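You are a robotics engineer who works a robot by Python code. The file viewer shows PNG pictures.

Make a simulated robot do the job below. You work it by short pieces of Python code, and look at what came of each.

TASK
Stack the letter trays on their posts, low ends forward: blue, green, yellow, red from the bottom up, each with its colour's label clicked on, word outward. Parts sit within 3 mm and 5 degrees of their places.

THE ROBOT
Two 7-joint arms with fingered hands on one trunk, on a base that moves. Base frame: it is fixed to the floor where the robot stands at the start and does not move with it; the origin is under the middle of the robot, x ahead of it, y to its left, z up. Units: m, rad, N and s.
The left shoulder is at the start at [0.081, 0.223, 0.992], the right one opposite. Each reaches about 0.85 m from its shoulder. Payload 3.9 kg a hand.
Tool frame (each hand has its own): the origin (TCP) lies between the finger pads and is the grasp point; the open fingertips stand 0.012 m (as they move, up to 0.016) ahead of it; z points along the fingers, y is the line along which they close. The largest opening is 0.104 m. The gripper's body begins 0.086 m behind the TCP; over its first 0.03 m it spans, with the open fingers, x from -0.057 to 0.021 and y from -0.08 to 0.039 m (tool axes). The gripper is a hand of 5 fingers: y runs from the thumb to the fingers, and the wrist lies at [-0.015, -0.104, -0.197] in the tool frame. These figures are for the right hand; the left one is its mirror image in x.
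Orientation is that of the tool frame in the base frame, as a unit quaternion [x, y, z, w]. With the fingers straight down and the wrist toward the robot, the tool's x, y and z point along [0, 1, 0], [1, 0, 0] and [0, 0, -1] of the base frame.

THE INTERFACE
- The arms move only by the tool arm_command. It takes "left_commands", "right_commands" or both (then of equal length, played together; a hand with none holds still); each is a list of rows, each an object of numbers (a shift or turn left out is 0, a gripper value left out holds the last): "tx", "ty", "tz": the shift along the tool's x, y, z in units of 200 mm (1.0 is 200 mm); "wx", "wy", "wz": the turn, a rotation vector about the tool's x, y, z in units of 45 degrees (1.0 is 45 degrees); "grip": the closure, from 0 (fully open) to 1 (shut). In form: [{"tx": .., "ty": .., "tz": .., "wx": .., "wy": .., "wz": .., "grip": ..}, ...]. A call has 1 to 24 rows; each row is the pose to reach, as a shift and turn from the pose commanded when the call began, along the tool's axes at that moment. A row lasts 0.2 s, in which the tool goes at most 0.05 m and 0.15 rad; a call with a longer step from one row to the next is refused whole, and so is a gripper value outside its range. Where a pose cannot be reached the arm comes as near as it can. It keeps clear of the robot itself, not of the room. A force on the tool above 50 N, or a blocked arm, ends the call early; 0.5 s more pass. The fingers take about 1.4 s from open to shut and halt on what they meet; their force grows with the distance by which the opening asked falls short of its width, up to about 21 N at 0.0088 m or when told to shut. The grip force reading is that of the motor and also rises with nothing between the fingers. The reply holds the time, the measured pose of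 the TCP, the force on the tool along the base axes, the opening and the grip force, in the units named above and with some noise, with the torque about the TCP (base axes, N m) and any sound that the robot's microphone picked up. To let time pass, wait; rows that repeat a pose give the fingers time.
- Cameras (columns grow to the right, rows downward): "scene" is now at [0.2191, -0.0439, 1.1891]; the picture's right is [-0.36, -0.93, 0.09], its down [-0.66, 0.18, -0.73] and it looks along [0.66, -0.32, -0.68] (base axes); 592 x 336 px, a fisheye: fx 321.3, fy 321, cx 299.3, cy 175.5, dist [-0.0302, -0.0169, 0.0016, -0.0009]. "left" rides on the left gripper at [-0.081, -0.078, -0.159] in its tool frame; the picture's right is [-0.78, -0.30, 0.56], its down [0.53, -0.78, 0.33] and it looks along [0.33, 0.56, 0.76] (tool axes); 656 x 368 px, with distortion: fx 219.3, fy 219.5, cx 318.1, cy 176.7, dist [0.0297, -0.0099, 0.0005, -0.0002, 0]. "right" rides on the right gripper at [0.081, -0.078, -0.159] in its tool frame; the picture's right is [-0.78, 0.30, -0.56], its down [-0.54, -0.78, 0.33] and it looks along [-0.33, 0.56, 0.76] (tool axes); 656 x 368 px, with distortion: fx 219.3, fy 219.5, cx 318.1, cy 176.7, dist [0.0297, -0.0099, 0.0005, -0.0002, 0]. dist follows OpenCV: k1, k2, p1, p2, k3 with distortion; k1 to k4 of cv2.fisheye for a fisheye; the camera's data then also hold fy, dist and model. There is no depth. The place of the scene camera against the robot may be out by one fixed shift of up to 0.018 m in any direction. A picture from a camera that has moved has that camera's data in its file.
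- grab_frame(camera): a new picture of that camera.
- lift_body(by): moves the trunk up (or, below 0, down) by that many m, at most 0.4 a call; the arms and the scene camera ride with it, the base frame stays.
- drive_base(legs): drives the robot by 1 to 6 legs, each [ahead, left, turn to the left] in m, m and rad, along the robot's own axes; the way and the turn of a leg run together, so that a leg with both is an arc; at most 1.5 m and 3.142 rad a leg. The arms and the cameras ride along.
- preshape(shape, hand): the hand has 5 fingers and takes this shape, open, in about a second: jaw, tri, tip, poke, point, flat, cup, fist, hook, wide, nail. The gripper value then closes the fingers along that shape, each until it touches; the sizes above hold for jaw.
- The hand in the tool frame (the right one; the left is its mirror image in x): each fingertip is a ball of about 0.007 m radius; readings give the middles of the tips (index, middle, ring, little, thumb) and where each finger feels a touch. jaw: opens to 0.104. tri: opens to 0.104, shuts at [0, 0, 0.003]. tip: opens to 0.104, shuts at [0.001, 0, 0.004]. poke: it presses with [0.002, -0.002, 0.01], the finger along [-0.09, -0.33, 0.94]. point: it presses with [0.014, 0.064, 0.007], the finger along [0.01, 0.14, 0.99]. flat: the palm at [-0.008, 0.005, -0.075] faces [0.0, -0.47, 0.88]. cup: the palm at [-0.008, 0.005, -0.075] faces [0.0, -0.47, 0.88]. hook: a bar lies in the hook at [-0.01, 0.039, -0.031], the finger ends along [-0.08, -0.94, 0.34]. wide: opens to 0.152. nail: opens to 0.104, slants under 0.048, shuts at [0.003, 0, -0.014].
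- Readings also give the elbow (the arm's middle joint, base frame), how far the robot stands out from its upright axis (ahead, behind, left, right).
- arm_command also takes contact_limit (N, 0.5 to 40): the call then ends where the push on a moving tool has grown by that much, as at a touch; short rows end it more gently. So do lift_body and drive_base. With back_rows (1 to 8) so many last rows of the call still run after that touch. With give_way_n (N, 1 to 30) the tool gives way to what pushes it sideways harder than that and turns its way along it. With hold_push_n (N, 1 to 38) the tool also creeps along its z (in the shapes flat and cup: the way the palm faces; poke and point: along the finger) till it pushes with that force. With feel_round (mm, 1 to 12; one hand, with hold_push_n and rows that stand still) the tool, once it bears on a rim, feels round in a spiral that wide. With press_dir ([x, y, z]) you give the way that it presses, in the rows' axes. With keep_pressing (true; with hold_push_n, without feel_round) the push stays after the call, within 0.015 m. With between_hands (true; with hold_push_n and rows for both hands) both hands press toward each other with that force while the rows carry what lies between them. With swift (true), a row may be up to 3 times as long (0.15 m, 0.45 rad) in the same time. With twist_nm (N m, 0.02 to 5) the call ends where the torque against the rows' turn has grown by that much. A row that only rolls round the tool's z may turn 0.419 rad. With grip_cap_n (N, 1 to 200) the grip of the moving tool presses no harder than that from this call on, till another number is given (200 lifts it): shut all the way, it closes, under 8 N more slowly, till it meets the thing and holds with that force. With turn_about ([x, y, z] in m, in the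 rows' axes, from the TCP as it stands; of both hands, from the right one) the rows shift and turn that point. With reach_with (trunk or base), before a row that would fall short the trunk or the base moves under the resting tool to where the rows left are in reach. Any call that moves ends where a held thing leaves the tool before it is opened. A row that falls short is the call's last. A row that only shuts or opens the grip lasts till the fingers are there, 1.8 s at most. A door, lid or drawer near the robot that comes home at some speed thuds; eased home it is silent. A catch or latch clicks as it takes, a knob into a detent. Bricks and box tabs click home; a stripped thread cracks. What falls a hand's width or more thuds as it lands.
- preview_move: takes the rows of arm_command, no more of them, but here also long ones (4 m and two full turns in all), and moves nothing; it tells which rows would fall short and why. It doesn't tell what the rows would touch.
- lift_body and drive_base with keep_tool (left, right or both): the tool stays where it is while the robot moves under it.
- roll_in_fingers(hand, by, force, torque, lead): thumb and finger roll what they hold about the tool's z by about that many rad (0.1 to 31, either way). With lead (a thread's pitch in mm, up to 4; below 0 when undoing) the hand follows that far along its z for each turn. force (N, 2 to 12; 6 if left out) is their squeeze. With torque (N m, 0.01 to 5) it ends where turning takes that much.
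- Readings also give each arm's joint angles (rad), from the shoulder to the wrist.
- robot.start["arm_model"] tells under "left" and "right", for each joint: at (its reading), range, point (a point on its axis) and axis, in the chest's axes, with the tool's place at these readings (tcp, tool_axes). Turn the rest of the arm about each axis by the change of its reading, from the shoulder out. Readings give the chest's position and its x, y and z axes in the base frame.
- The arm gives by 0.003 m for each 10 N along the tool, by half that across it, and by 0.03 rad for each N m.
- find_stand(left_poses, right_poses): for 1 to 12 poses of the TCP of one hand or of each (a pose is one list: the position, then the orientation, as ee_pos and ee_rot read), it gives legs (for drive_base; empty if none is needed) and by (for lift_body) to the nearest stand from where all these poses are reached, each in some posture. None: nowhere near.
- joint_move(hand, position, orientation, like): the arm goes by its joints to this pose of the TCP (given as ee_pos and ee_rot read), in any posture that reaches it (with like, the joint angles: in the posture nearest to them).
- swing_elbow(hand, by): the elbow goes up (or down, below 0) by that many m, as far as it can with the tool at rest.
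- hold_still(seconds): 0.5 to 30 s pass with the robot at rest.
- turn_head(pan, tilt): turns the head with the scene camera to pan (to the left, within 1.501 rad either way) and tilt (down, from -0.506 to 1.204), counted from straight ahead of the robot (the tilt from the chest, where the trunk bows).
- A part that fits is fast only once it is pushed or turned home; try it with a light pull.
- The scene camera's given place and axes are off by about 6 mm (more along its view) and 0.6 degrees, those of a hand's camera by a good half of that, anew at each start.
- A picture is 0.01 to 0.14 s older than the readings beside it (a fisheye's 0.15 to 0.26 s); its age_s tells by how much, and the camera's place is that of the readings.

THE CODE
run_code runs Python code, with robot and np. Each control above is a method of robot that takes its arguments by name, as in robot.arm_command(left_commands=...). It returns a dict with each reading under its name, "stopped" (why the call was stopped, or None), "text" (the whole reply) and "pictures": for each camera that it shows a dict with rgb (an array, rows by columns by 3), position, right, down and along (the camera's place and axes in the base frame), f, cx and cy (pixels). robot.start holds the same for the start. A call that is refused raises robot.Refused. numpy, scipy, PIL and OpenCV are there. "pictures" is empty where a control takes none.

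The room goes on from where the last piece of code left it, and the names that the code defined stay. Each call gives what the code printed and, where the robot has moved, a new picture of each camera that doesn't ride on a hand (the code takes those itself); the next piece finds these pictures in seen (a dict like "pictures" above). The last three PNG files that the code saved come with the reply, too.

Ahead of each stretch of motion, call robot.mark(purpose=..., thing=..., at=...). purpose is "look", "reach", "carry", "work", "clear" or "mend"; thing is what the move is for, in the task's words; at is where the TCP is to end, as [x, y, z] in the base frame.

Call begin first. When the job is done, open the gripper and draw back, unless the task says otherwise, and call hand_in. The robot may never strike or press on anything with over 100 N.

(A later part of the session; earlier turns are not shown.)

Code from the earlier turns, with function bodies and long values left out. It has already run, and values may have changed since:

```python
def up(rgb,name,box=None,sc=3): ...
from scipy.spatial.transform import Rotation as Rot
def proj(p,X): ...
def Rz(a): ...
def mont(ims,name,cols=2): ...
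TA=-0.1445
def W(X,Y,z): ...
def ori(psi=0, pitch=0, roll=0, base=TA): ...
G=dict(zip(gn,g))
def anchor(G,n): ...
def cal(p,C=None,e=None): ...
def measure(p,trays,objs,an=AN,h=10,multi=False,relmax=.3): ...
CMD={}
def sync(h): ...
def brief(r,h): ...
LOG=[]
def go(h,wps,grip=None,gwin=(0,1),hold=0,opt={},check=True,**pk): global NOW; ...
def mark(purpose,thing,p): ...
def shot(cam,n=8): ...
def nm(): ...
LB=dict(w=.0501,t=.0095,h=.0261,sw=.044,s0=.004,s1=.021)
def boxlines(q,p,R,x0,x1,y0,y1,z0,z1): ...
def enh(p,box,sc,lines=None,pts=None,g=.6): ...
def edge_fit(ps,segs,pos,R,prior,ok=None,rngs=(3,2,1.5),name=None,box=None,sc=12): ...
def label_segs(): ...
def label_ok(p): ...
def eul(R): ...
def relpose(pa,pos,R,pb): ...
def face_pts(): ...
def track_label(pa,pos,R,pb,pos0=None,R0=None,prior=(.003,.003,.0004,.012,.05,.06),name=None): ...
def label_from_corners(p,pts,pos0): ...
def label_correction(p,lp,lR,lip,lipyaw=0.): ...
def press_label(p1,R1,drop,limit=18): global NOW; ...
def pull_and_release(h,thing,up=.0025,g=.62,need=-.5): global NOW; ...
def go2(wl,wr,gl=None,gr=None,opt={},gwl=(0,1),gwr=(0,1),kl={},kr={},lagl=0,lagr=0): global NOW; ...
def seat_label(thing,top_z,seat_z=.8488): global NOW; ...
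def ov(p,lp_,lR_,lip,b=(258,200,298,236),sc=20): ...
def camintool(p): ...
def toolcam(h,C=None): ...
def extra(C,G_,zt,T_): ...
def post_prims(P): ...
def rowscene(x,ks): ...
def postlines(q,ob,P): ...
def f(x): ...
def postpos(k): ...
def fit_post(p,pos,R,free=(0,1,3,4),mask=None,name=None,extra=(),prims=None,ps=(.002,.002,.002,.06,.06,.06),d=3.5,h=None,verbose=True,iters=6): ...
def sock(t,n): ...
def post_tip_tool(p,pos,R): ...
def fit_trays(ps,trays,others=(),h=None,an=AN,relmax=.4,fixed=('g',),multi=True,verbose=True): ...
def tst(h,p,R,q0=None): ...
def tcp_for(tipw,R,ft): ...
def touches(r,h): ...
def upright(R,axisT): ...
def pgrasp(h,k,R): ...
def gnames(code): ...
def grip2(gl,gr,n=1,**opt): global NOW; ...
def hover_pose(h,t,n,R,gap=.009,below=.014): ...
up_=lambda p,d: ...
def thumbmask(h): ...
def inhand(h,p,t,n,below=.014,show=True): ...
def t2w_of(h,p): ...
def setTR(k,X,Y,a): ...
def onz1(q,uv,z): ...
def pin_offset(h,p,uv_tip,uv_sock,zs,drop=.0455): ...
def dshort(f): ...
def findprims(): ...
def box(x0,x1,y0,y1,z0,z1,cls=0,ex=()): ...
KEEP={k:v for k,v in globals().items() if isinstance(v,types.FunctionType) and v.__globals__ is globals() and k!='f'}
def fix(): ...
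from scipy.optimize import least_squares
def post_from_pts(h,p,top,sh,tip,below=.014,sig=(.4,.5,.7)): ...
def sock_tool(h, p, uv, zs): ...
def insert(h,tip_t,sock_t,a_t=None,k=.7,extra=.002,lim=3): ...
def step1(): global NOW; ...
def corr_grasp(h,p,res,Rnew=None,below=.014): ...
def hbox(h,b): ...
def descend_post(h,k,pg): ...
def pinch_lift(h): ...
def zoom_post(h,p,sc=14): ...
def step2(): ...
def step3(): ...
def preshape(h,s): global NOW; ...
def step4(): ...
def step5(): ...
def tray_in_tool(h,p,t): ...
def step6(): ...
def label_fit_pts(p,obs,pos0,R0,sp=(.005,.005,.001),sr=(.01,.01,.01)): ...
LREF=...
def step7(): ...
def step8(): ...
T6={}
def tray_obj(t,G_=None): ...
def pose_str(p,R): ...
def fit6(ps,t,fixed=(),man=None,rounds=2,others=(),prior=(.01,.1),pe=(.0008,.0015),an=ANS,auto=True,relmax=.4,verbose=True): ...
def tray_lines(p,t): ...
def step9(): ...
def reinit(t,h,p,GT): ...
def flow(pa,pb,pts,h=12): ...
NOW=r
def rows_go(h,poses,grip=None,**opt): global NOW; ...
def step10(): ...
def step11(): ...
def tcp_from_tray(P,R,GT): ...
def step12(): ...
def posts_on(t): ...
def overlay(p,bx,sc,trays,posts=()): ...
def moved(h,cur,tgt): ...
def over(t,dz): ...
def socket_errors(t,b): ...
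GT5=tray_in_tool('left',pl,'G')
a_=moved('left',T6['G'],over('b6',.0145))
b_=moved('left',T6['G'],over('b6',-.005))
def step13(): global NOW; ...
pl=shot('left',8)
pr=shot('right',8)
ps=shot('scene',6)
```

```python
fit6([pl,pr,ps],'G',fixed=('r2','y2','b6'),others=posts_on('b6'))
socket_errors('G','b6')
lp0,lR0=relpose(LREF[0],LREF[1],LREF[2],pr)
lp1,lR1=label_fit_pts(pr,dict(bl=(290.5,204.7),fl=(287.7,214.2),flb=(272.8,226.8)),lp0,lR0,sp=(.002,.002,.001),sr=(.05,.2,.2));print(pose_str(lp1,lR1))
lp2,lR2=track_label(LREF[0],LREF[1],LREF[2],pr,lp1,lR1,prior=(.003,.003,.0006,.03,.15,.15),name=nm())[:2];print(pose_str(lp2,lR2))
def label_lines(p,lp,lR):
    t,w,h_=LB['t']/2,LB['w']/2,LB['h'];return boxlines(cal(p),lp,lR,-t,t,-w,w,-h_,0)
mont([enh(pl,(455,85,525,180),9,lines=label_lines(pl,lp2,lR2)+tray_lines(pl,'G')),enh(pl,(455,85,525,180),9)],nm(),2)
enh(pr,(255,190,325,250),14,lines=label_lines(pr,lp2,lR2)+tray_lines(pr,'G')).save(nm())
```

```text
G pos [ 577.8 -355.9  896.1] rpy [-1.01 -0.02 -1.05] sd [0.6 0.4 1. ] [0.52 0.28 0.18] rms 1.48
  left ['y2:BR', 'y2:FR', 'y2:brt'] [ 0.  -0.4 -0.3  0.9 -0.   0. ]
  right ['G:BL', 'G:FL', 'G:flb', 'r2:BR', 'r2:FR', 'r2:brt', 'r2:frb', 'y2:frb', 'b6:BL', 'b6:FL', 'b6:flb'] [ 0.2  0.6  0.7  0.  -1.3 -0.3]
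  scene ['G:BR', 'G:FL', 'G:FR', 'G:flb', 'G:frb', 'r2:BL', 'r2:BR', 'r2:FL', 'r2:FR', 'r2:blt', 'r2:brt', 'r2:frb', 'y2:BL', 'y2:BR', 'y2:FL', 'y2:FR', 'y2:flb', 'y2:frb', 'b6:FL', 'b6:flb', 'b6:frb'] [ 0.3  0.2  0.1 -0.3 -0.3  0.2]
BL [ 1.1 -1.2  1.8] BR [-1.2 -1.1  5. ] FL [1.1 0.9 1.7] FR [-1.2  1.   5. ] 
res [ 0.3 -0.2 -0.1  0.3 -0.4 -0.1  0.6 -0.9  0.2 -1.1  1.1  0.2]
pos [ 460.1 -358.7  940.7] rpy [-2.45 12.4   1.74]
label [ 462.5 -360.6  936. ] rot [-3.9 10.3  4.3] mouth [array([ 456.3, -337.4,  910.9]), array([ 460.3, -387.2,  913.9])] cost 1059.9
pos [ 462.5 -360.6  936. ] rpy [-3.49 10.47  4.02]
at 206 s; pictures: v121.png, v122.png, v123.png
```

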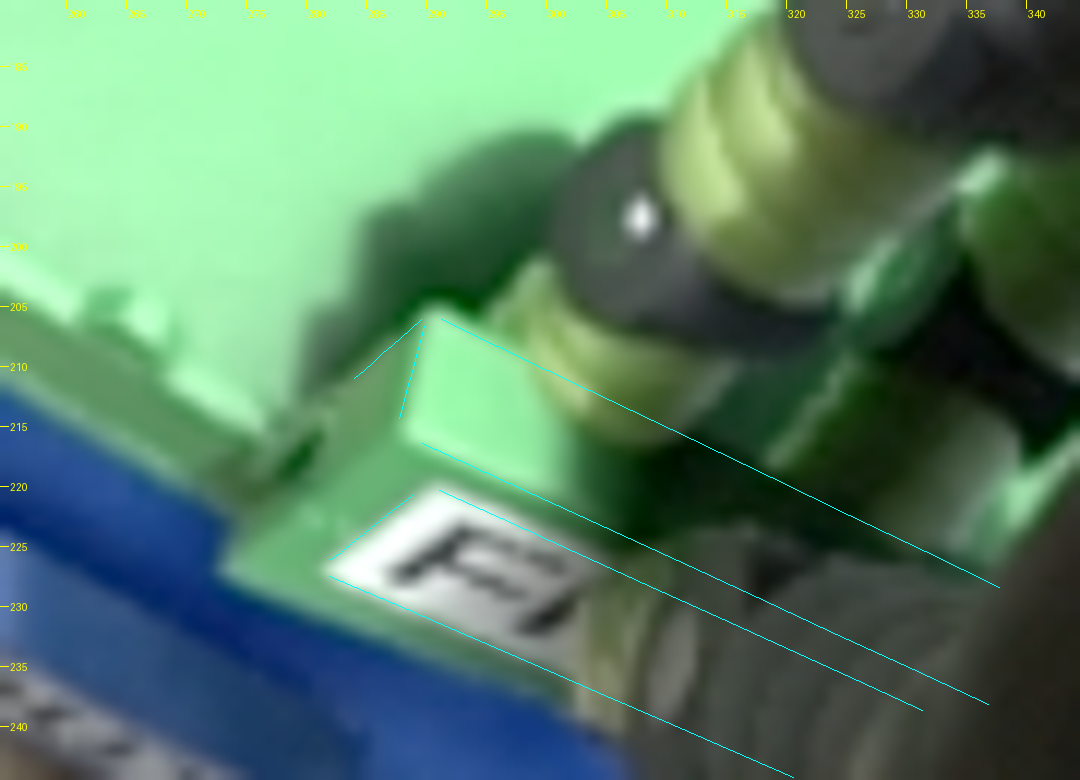

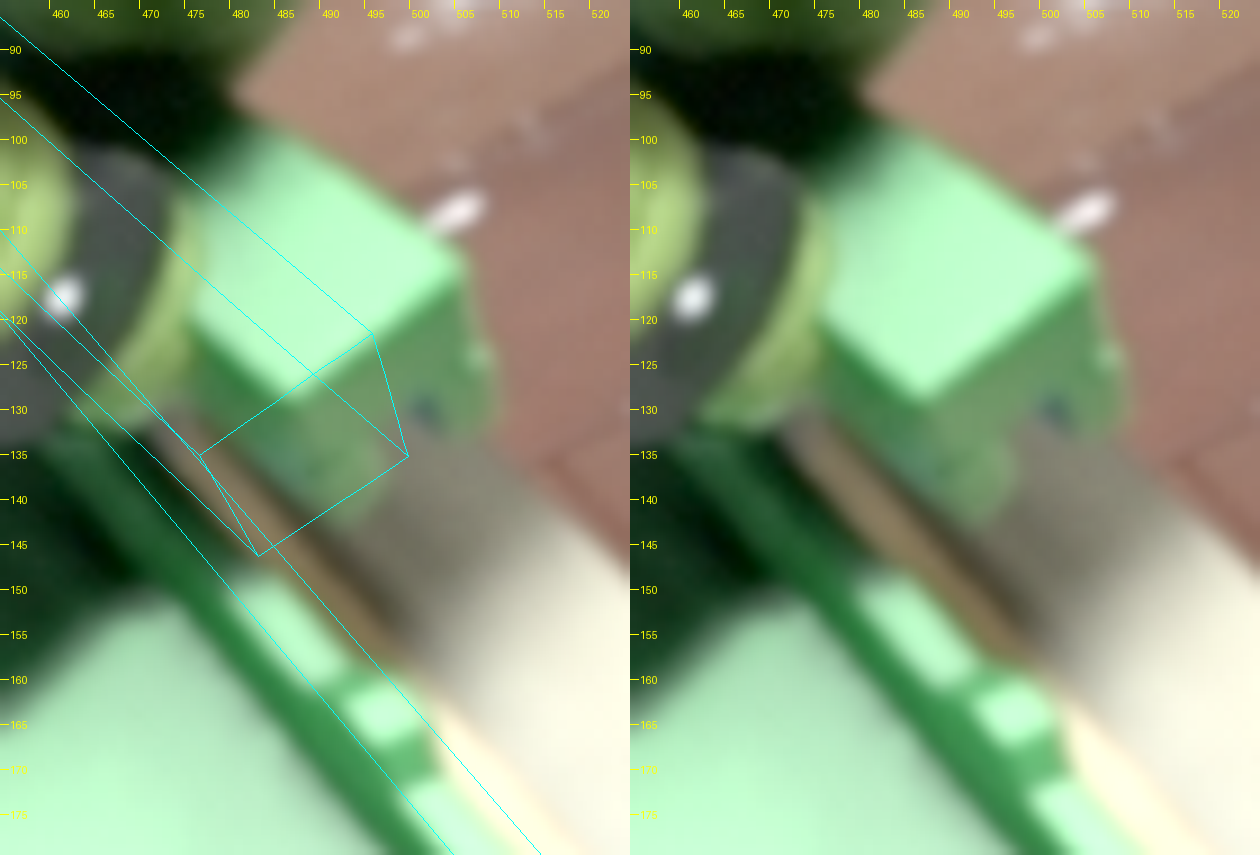

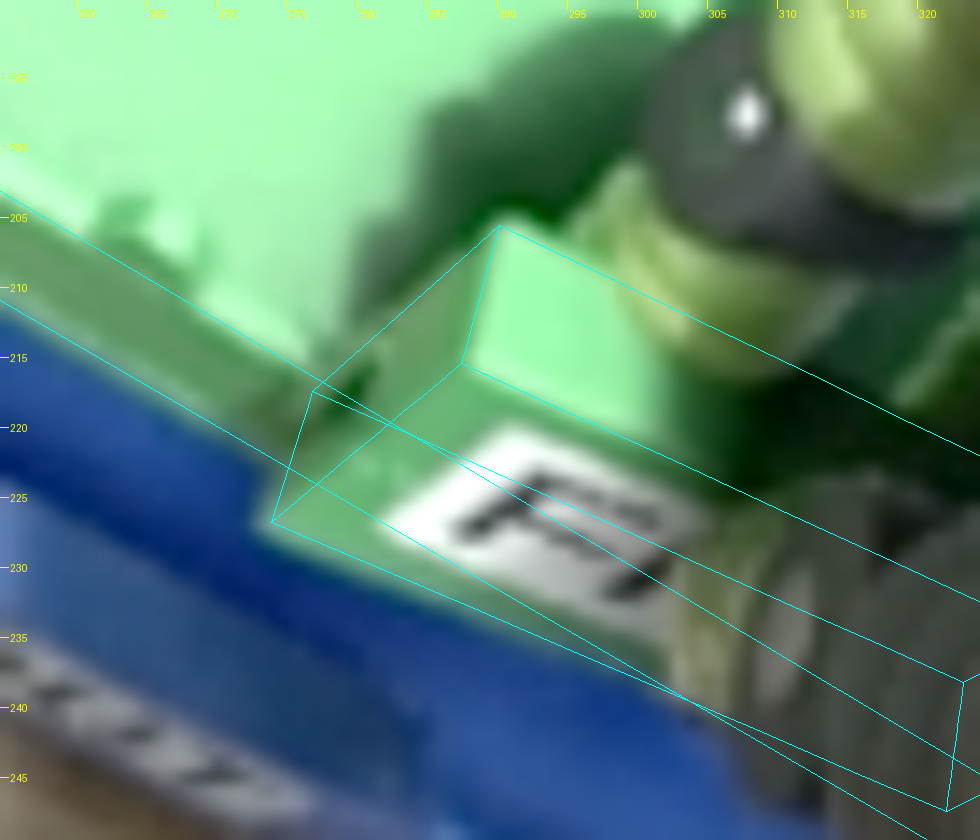

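```python
T6['G']=(W(.5781,-.356,.8931),Rz(TA+np.radians(-.55)))
NUB=(G['xf']+G['t']/2,.029,G['hf']+.002)
def joint_label(obsL,obsT,lp,lR,t='G',edges=(),pe=(.002,.004),sr=(.1,.2,.2)):
    tt,w,h_=LB['t']/2,LB['w']/2,LB['h']
    D=dict(bl=(tt,w,0),fl=(-tt,w,0),br=(tt,-w,0),fr=(-tt,-w,0),flb=(-tt,w,-h_),frb=(-tt,-w,-h_),blb=(tt,w,-h_),brb=(tt,-w,-h_))
    ob=tray_obj(t);ps_=[o[0] for o in obsL]
    def rs(x):
        R=lR@Rot.from_rotvec(x[3:6]).as_matrix();P=lp+x[:3];e=[]
        for j,p in enumerate(ps_):
            ee=x[6+6*j:12+6*j];q=cal(p,e=ee);pj=lambda X:np.array(proj(q,X)).reshape(2)
            for k,uv in obsL[j][1].items(): e+=list((pj(P+R@np.array(D[k]))-uv)/.5)
            for (a,b,uv) in obsL[j][2]:
                A,B=pj(P+R@np.array(D[a])),pj(P+R@np.array(D[b]));d=(B-A)/np.linalg.norm(B-A);e.append(((uv[0]-A[0])*d[1]-(uv[1]-A[1])*d[0])/.4)
            for k,uv,s in obsT[j]: e+=list((pj(ob['p']+ob['R']@(anchor(G,k) if isinstance(k,str) else np.array(k)))-uv)/s)
            e+=list(ee[:3]/pe[0])+list(ee[3:]/pe[1])
        return e+list(x[:3]/.005)+list(x[3:6]/np.array(sr))
    s=least_squares(rs,np.zeros(6+6*len(ps_)),x_scale=.001);x=s.x
    for j,p in enumerate(ps_): p['e']=x[6+6*j:12+6*j]
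    P,R=lp+x[:3],lR@Rot.from_rotvec(x[3:6]).as_matrix();sd=np.sqrt(np.diag(np.linalg.inv(s.jac.T@s.jac)))[:6]
    lip=ob['p']+ob['R']@np.array([G['xf']+G['t']/2,0,G['hf']])
    print(pose_str(P,R),'sd',(sd[:3]*1000).round(1),np.degrees(sd[3:]).round(1),'res',np.round(s.fun,1))
    print('mouth ends - lip (tray axes)',[((ob['R'].T@(P+R@np.array([0,s_*w,-h_])-lip))*1000).round(1) for s_ in(1,-1)],[(p['e']*1000).round(1) for p in ps_])
    return P,R
KEEP['joint_label']=joint_label
def auto_T(p,t='G',an=('FL','flb','BL','FR','frb')):
    p.pop('e',None);m=measure(p,[t],[tray_obj(k) for k in(t,'b6','r2','y2')]+posts_on('b6'),an=list(an),h=16,multi=True,relmax=.35)
    return [(a[1],a[2],.4) for a in m]
TLf=[('FL',(520.3,317.3),.6),((G['xf'],G['wy'],G['hf']),(588.3,267.8),.8),(NUB,(497.2,163.8),.4)]
TRt=auto_T(pr)+[(NUB,(266.3,206.0),.5)];print(TRt)
lp3,lR3=joint_label([(pl,dict(bl=(486.7,129),fl=(506.3,114),blb=(493.3,143),flb=(509.7,132)),[('fl','fr',(486,99.5)),('bl','br',(476,120.3))]),(pr,dict(bl=(290.5,204.7),fl=(287.7,214.2),flb=(272.5,226.8)),[('flb','frb',(300,238)),('fl','fr',(301,221))])],[TLf,TRt],lp2,lR2)
mont([enh(pl,(455,85,525,180),9,lines=label_lines(pl,lp3,lR3)+tray_lines(pl,'G')),enh(pr,(250,190,325,250),12,lines=label_lines(pr,lp3,lR3)+tray_lines(pr,'G'))],nm(),2)
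```

```text
[('FL', array([223.9828, 128.599 ]), 0.4), ('flb', array([201.3161, 181.2934]), 0.4), ('BL', array([302.0777,  38.3153]), 0.4), ((np.float64(-0.1163957915091938), 0.029, 0.0179), (266.3, 206.0), 0.5)]
pos [ 460.3 -360.2  940.2] rpy [-0.78 10.41  6.01] sd [0.3 0.3 0.6] [0.5 0.4 0.6] res [-1.1  0.7  0.7  0.5 -0.8  1.1  1.6 -1.3  1.  -1.1  0.3 -2.1  2.7  1.1 -2.2  0.  -0.2 -0.8  0.3 -0.8  0.3 -1.3 -0.1  0.5  0.5  2.1  0.9 -0.9 -0.8  0.3  1.
  1.3 -1.4 -4.3 -2.1  0.1  0.9  2.5  0.9  1.   0.2  0.  -1.4 -0.7 -0.4  0.1  0.8  0.4 -0.   0.2]
mouth ends - lip (tray axes) [array([-8.8, 18.6,  6. ]), array([ -2.9, -31.1,   6.7])] [array([-0.4, -1.6,  0.7, -3.1,  1.2, -5.3]), array([ 1.8,  2.1,  0.4,  0.1, -5.8, -2.7])]
at 206 s; pictures: v124.png
```

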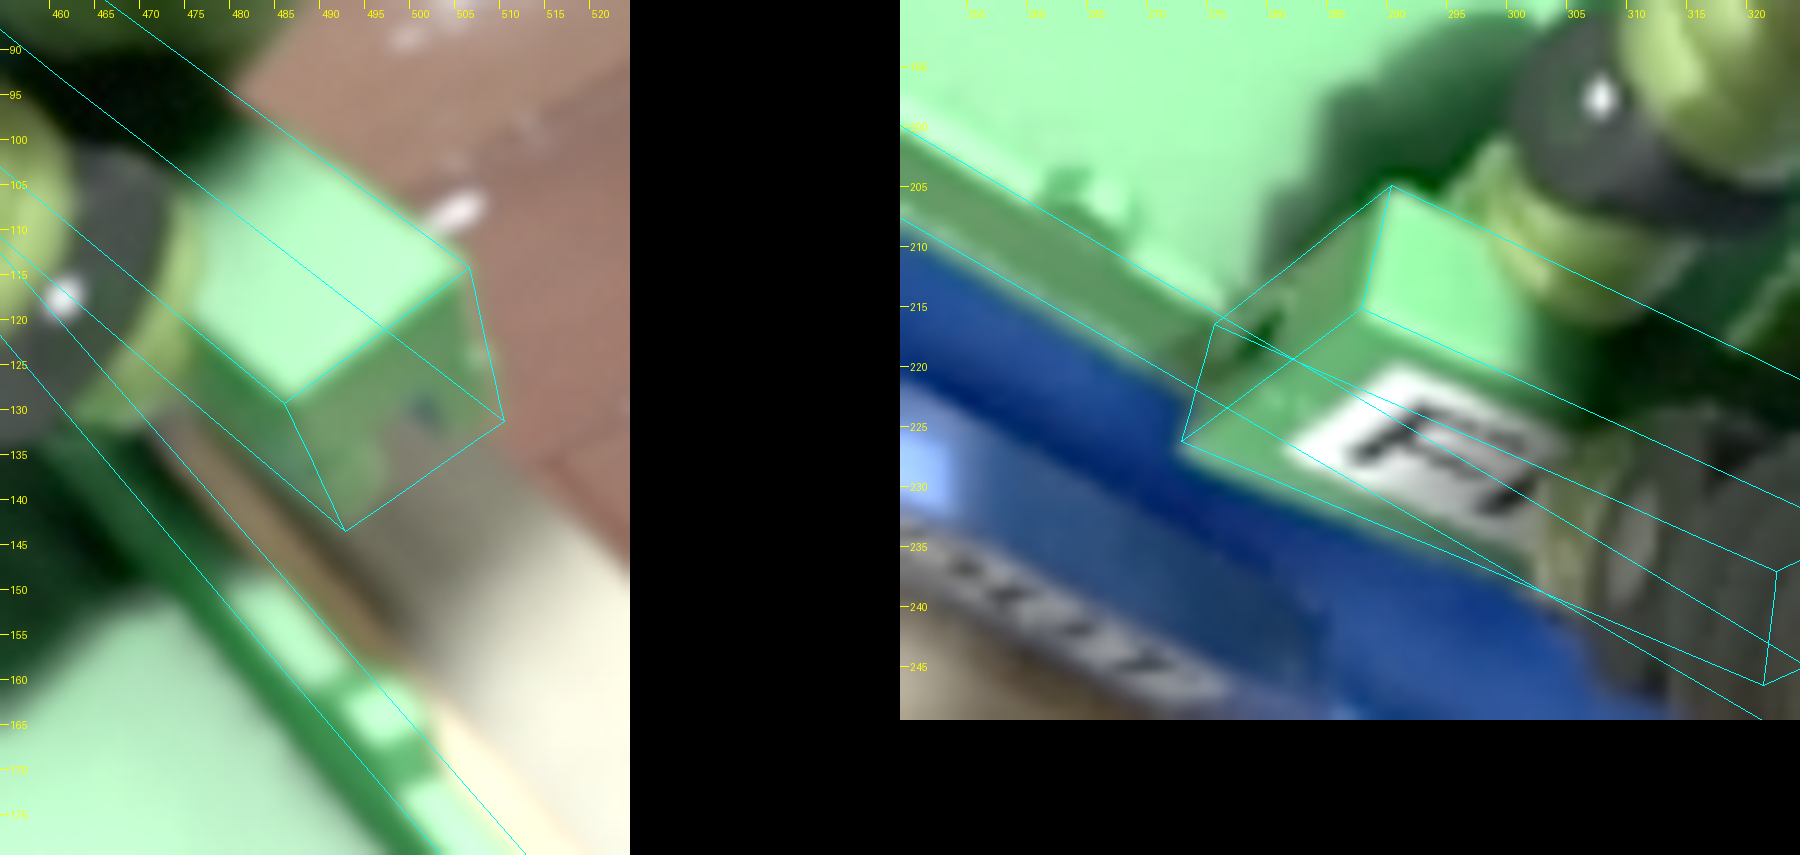

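```python
def label_target(t,gap,dx=0,dy=0):
    ob=tray_obj(t);return ob['p']+ob['R']@np.array([G['xf']+G['t']/2+dx,dy,G['hf']+LB['h']+gap]),ob['R']
LT3=post_tip_tool(pr,lp3,lR3)
tg_=moved('right',(lp3,lR3),label_target('G',.0035,0,-.001))
mark('carry','green label to the green tray',tg_[0])
r=go('right',[tg_],rstep=.08)
print(r['right_fingertips'])
pl=shot('left',8);pr=shot('right',8)
t2w_,M_=t2w_of('right',pr);lp4,lR4=t2w_(LT3[0]),M_@LT3[1];print(pose_str(lp4,lR4))
enh(pl,(445,95,520,185),13).save(nm());enh(pr,(255,190,325,250),16).save(nm())
```

```text
right t 207.1 T [ 461.7 -352.   937.8] rot [  1.  -10.1  -6.6] F [ 0.4 -0.4 -0.1] M [-0.03  0.01  0.01] w 0.0 gf 21.4 elb [ 0.41 -0.64  1.15] stop None
   > left_still pressing with: 9
   > left_touch: [[-0.0093, 0.0871, -0.015], [0.0083, 0.0888, -0.0152], [0.0237, 0.0904, -0.0201], -, [0.0004, -0.0769, -0.0044]]
   > right_touch: [[0.0071, -0.0035, 0.0013], [-0.0096, 0.0072, 0.0055], -, -, [-0.0098, -0.0024, 0.0013]]
   > right joints allow a turn about the tool's z of: [0.873, -4.887]
[[0.0081, -0.0024, 0.0018], [-0.0096, 0.0091, 0.0043], [-0.0259, -0.0042, -0.0652], [-0.0368, -0.0044, -0.0718], [-0.0095, -0.0028, 0.0008]]
pos [ 463.7 -352.9  938.7] rpy [-0.33 -0.23 -1.19]
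at 207 s; pictures: scene, v125.png, v126.png
```

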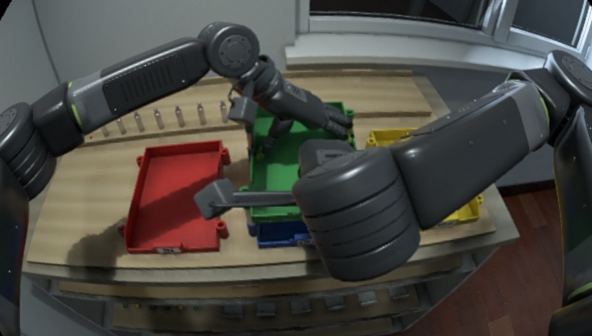

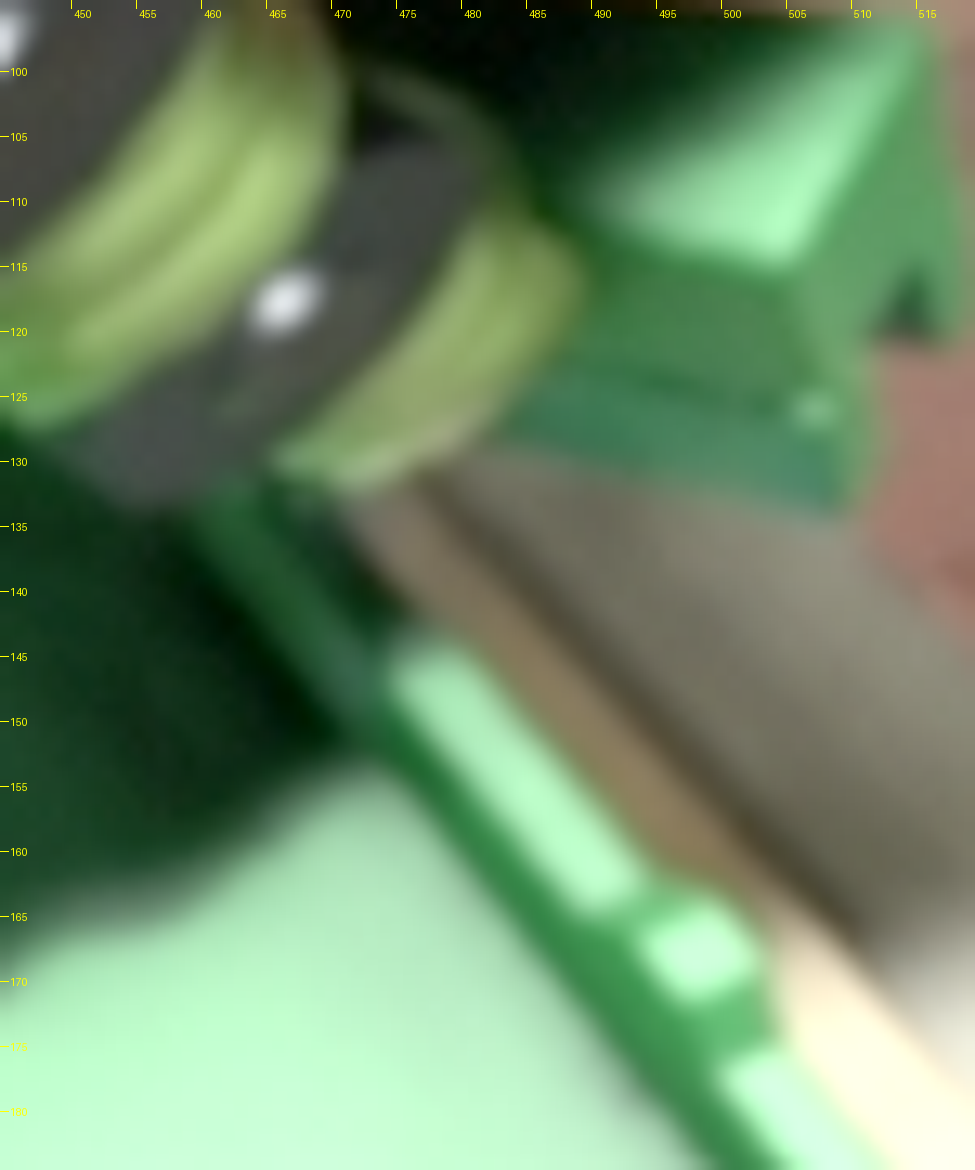

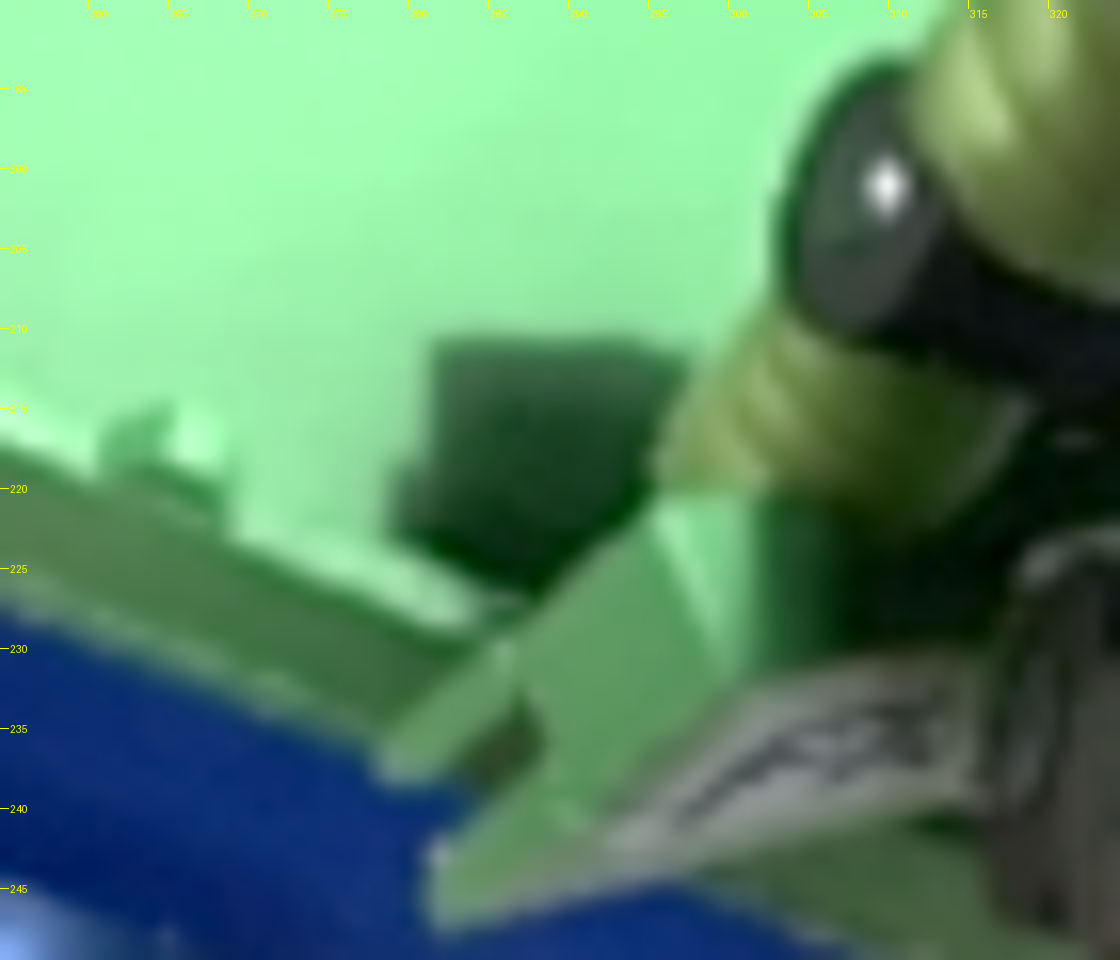

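```python
prb=shot('right',6);plb=shot('left',6);psb=shot('scene',6)
print(prb['now'] is pr['now'], prb['now']['clock'])
print(flow(pr,prb,[(288,236),(300,228)],h=12))
mont([enh(prb,(255,165,375,265),7),enh(plb,(420,50,540,150),7)],nm(),2)
enh(psb,(270,180,350,240),10).save(nm())
```

```text
True 207.1
[(0.0, -0.01), (-0.03, -0.02)]
at 207 s; pictures: v127.png, v128.png
```

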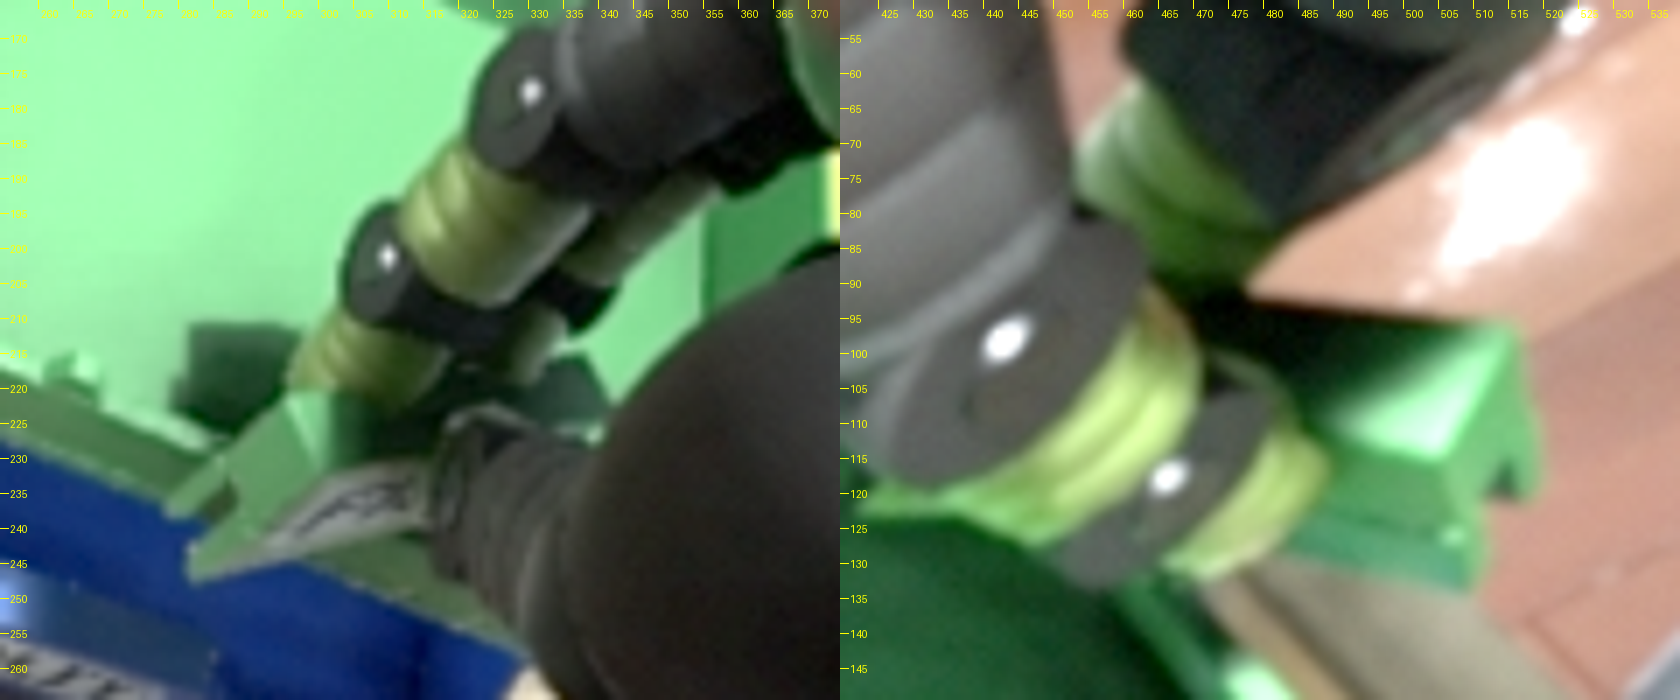

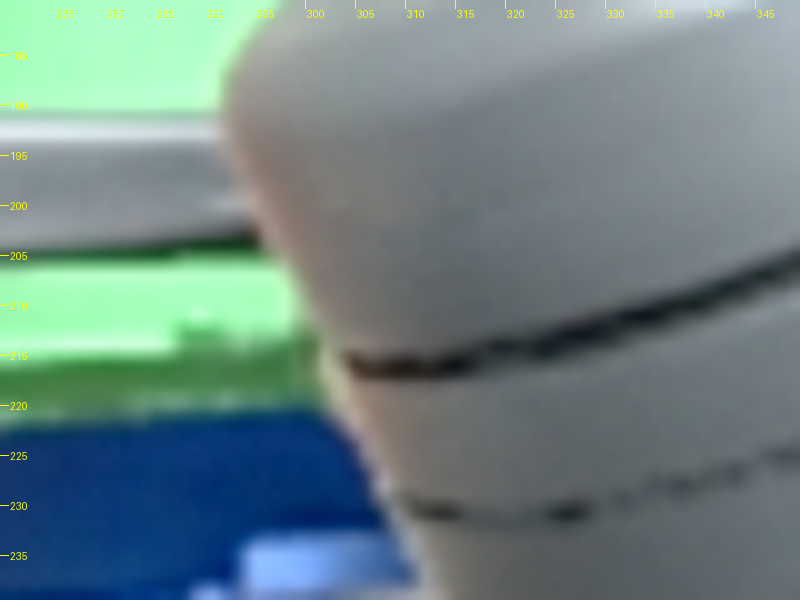

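```python
enh(pl,(490,240,610,350),6).save(nm())
TRt=auto_T(pr)+[(NUB,(266.3,216.8),.7)];print(TRt)
TLf=[(NUB,(498.2,167.7),.4)]
lp5,lR5=joint_label([(pl,dict(bl=(504.7,115),fl=(515.3,96.5),blb=(509,134.5),flb=(517.5,121.5)),[('fl','fr',(479,91.5)),('blb','brb',(485,129))]),(pr,dict(bl=(295,221.3),fl=(300,232.5),blb=(277.8,238),flb=(282,247.7),br=(337.5,215.5)),[('flb','frb',(310,240.5))])],[TLf,TRt],lp4,Rz(.6)@lR4,sr=(.3,.3,.3))
LT5=post_tip_tool(pr,lp5,lR5);print(LT5[0]*1000,LT5[1].round(2))
for nme,x in zip(['index','middle','ring','little','thumb'],NOW['right_fingertips']): print(nme,(LT5[1].T@(np.array(x)-LT5[0])*1000).round(1))
mont([enh(plb,(450,70,540,150),8,lines=label_lines(pl,lp5,lR5)),enh(pr,(265,195,355,260),10,lines=label_lines(pr,lp5,lR5))],nm(),2)
```

```text
[('flb', array([194.6359, 204.7461]), 0.4), ('BL', array([271.2549,  56.6804]), 0.4), ((np.float64(-0.1163957915091938), 0.029, 0.0179), (266.3, 216.8), 0.7)]
pos [ 462.4 -361.2  939.2] rpy [ 4.69  7.13 31.43] sd [0.3 0.3 0.6] [0.4 0.4 0.4] res [-1.3  1.5  1.5 -0.  -1.1  1.4  2.4 -4.7 -0.9 -2.  -0.7 -1.7 -0.5 -1.2  0.9  1.1  0.2 -0.8  0.8  1.9 -0.4  2.2  1.8 -2.8  0.7 -0.7  0.1  0.3 -0.1 -1.3 -3.9
 -2.7  1.2  1.8  4.6  1.9  0.9 -1.  -0.9 -1.6 -1.3 -0.5 -1.6  0.1  0.3  0.4 -0.1]
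mouth ends - lip (tray axes) [array([-15.9,  15. ,   7.2]), array([ 10. , -27.5,   3.1])] [array([-1. , -2.3,  1.7,  4.4,  0.6, -3.3]), array([ 3.8,  1.7, -2.1, -3.8, -6.3, -5.3])]
[-7.6183  2.7267  0.7915] [[ 0.6   0.8   0.04]
 [ 0.75 -0.58  0.31]
 [ 0.27 -0.16 -0.95]]
index [ 5.9 15.3 -2. ]
middle [ 4.5 -5.9 -1.4]
ring [-34.    0.2  59.9]
little [-42.5  -7.3  65.7]
thumb [-5.3  1.7 -1.8]
at 207 s; pictures: v129.png, v130.png
```

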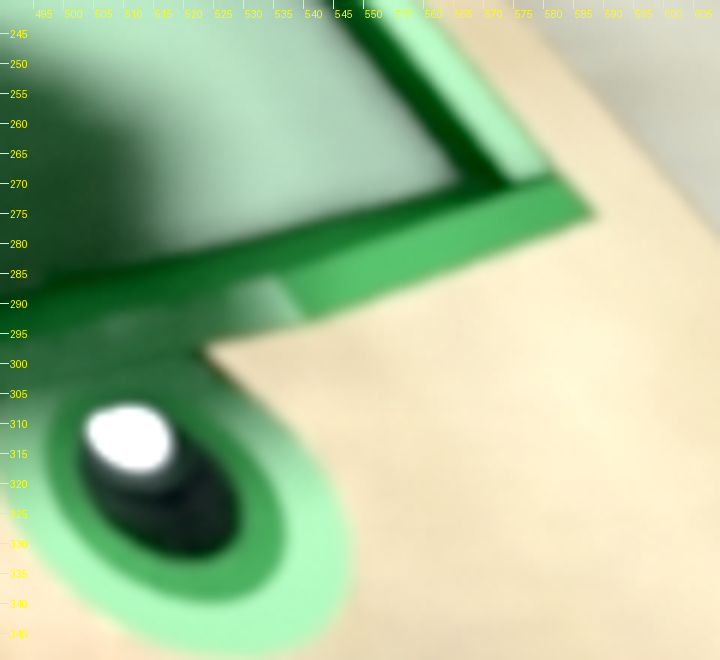

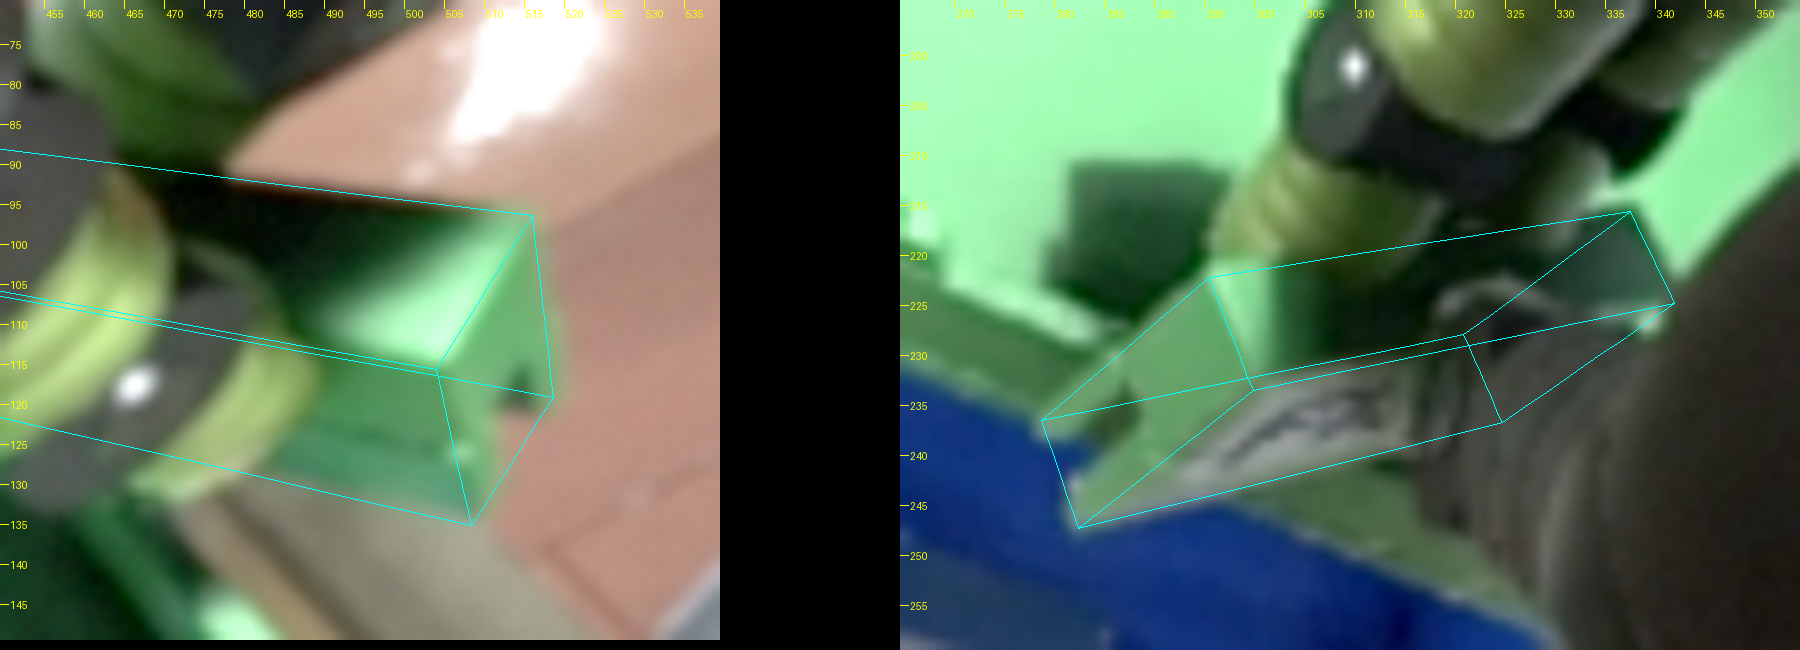

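```python
def step14():
    yaw=np.arctan2(lR5[1,0],lR5[0,0]);Rt=Rz(yaw)
    a=moved('right',(lp5,lR5),(W(.493,-.360,.9405),Rt));b=moved('right',(lp5,lR5),(W(.493,-.360,.8961+.0253+.004),Rt))
    mark('mend','green label twisted in the fingers: stand it in the green tray',b[0])
    r=go('right',[a,b],step=.014,rstep=.08,blend=.008);print(r['right_fingertips'])
step14()
pl=shot('left',8);pr=shot('right',8)
t2w_,M_=t2w_of('right',pr);lp6,lR6=t2w_(LT5[0]),M_@LT5[1];print(pose_str(lp6,lR6))
mont([enh(pl,(380,90,520,210),6,lines=label_lines(pl,lp6,lR6)),enh(pr,(255,175,365,265),8,lines=label_lines(pr,lp6,lR6))],nm(),2)
```

```text
right t 208.8 T [ 495.  -351.5  922.6] rot [  1.2 -18.5  -6.2] F [-0.   0.2  0. ] M [-0.02 -0.    0.  ] w 0.0 gf 20.7 elb [ 0.42 -0.64  1.15] stop None
   > left_still pressing with: 9
   > left_touch: [[-0.01, 0.088, -0.0163], [0.0079, 0.0877, -0.0165], [0.0253, 0.0903, -0.019], -, [-0.0006, -0.0762, -0.0053]]
   > right_touch: [[0.0072, -0.0021, 0.001], [-0.0087, 0.0081, 0.0064], -, -, [-0.0086, -0.0022, 0.0018]]
   > right joints allow a turn about the tool's z of: [0.873, -1.396]
[[0.0074, -0.0007, 0.0008], [-0.0083, 0.0091, 0.0054], [-0.0259, -0.0042, -0.0652], [-0.0368, -0.0044, -0.0718], [-0.011, -0.0015, 0.0001]]
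pos [ 495.4 -358.   922.4] rpy [-0.13 -0.24 31.4 ]
at 209 s; pictures: scene, v131.png
```

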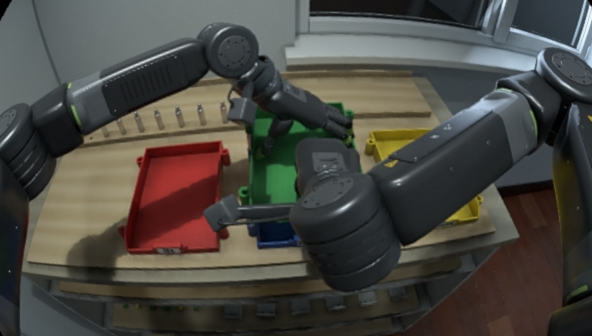

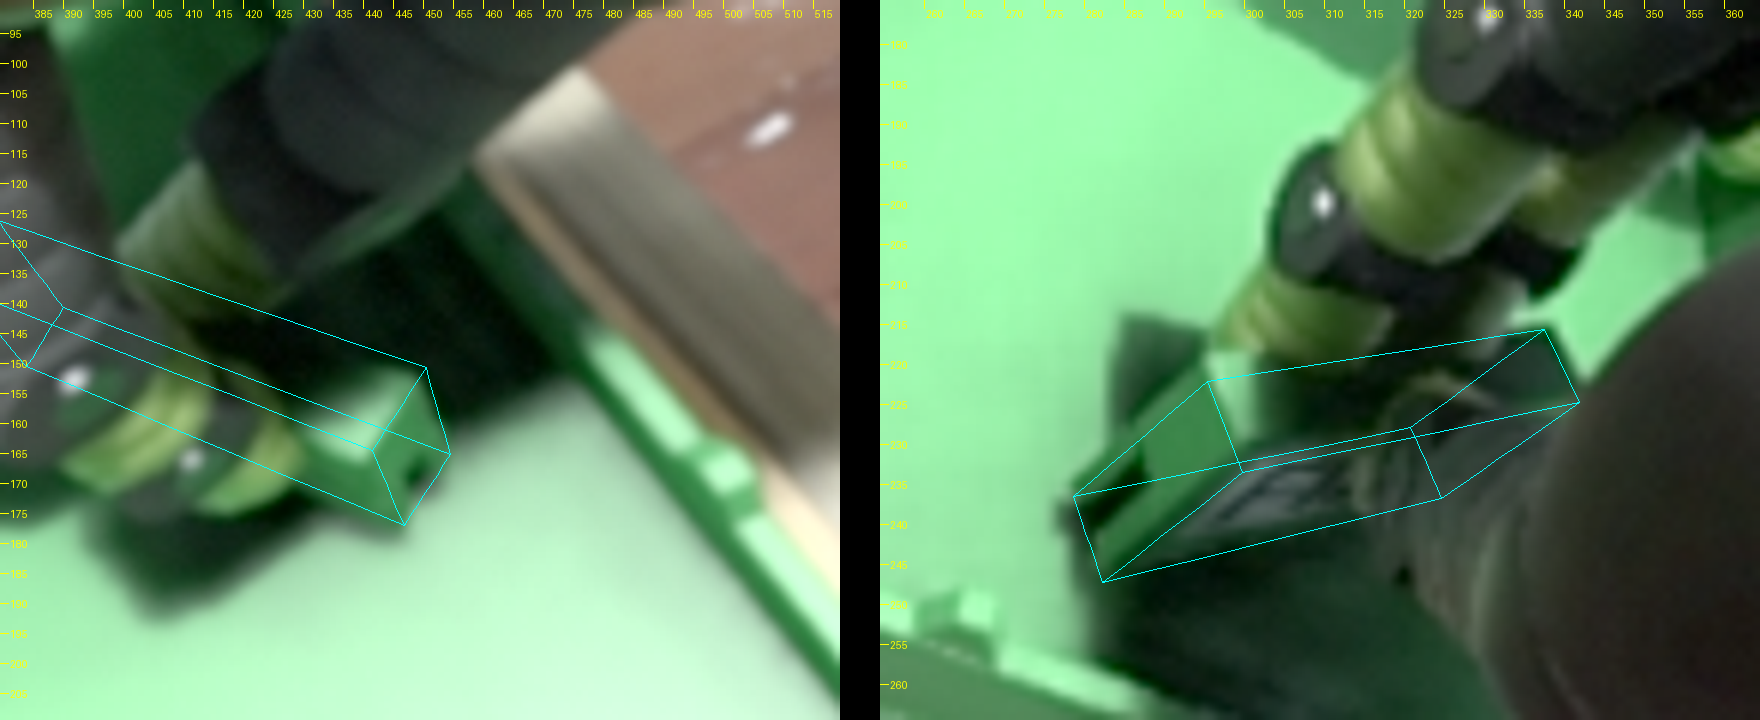

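```python
def step15():
    pc,Rc=CMD['right']
    r=rows_go('right',[(up_(pc,-z),Rc) for z in(.0015,.003,.0045,.006,.0075)],contact_limit=2.5)
    pc,Rc=CMD['right']
    r=rows_go('right',[(pc,Rc)]*5,grip=[.97,.945,.925,.91,.90]);print(r['right_fingertips'])
step15()
pl=shot('left',6);pr=shot('right',6)
mont([enh(pl,(380,90,520,210),6),enh(pr,(255,175,365,265),8)],nm(),2)
```

```text
right t 210.6 T [ 493.2 -348.   918.1] rot [  1.2 -18.5  -6.2] F [-0.4  0.9  0.5] M [ 0.08  0.02 -0.01] w 0.0 gf 21.1 elb [ 0.42 -0.63  1.15] stop stopped in row 5 (right hand): the force on the tool changed by as much as was asked; the commanded pose now lies on the row's line, as far along as the tool got
   > left_still pressing with: 9
   > left_touch: [[-0.0094, 0.0872, -0.0158], [0.0064, 0.0877, -0.0164], [0.0255, 0.0902, -0.0202], -, [-0.001, -0.0761, -0.0053]]
   > right_touch: [[0.0063, -0.0015, 0.0011], [-0.0094, 0.0081, 0.0072], -, -, [-0.01, -0.0016, 0.0012]]
   > right joints allow a turn about the tool's z of: [0.873, -1.571]
   > stopped in row 5 (right hand): the force on the tool changed by as much as was asked; the commanded pose now lies on the row's line, as far along as the tool got
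right t 212.9 T [ 493.7 -348.2  917.6] rot [  1.2 -18.5  -6.2] F [ 0.  -0.3 -0.2] M [ 0.02 -0.02  0.01] w 0.0081 gf 0.0 elb [ 0.41 -0.63  1.15] stop None
   > left_mean force: [0.23, -0.31, 9.78]
   > left_still pressing with: 9
   > left_touch: [[-0.0091, 0.0877, -0.0138], [0.0073, 0.0888, -0.0163], [0.0257, 0.0903, -0.019], -, [-0.0004, -0.0759, -0.0038]]
   > right_mean force: [-0.27, 0.01, 0.14]
   > right joints allow a turn about the tool's z of: [0.873, -1.571]
[[0.008, 0.0121, 0.0046], [-0.0083, 0.0124, 0.0037], [-0.0256, -0.0072, -0.0552], [-0.0359, -0.0084, -0.0627], [-0.0002, -0.0131, 0.0033]]
at 213 s; pictures: scene, v132.png
```

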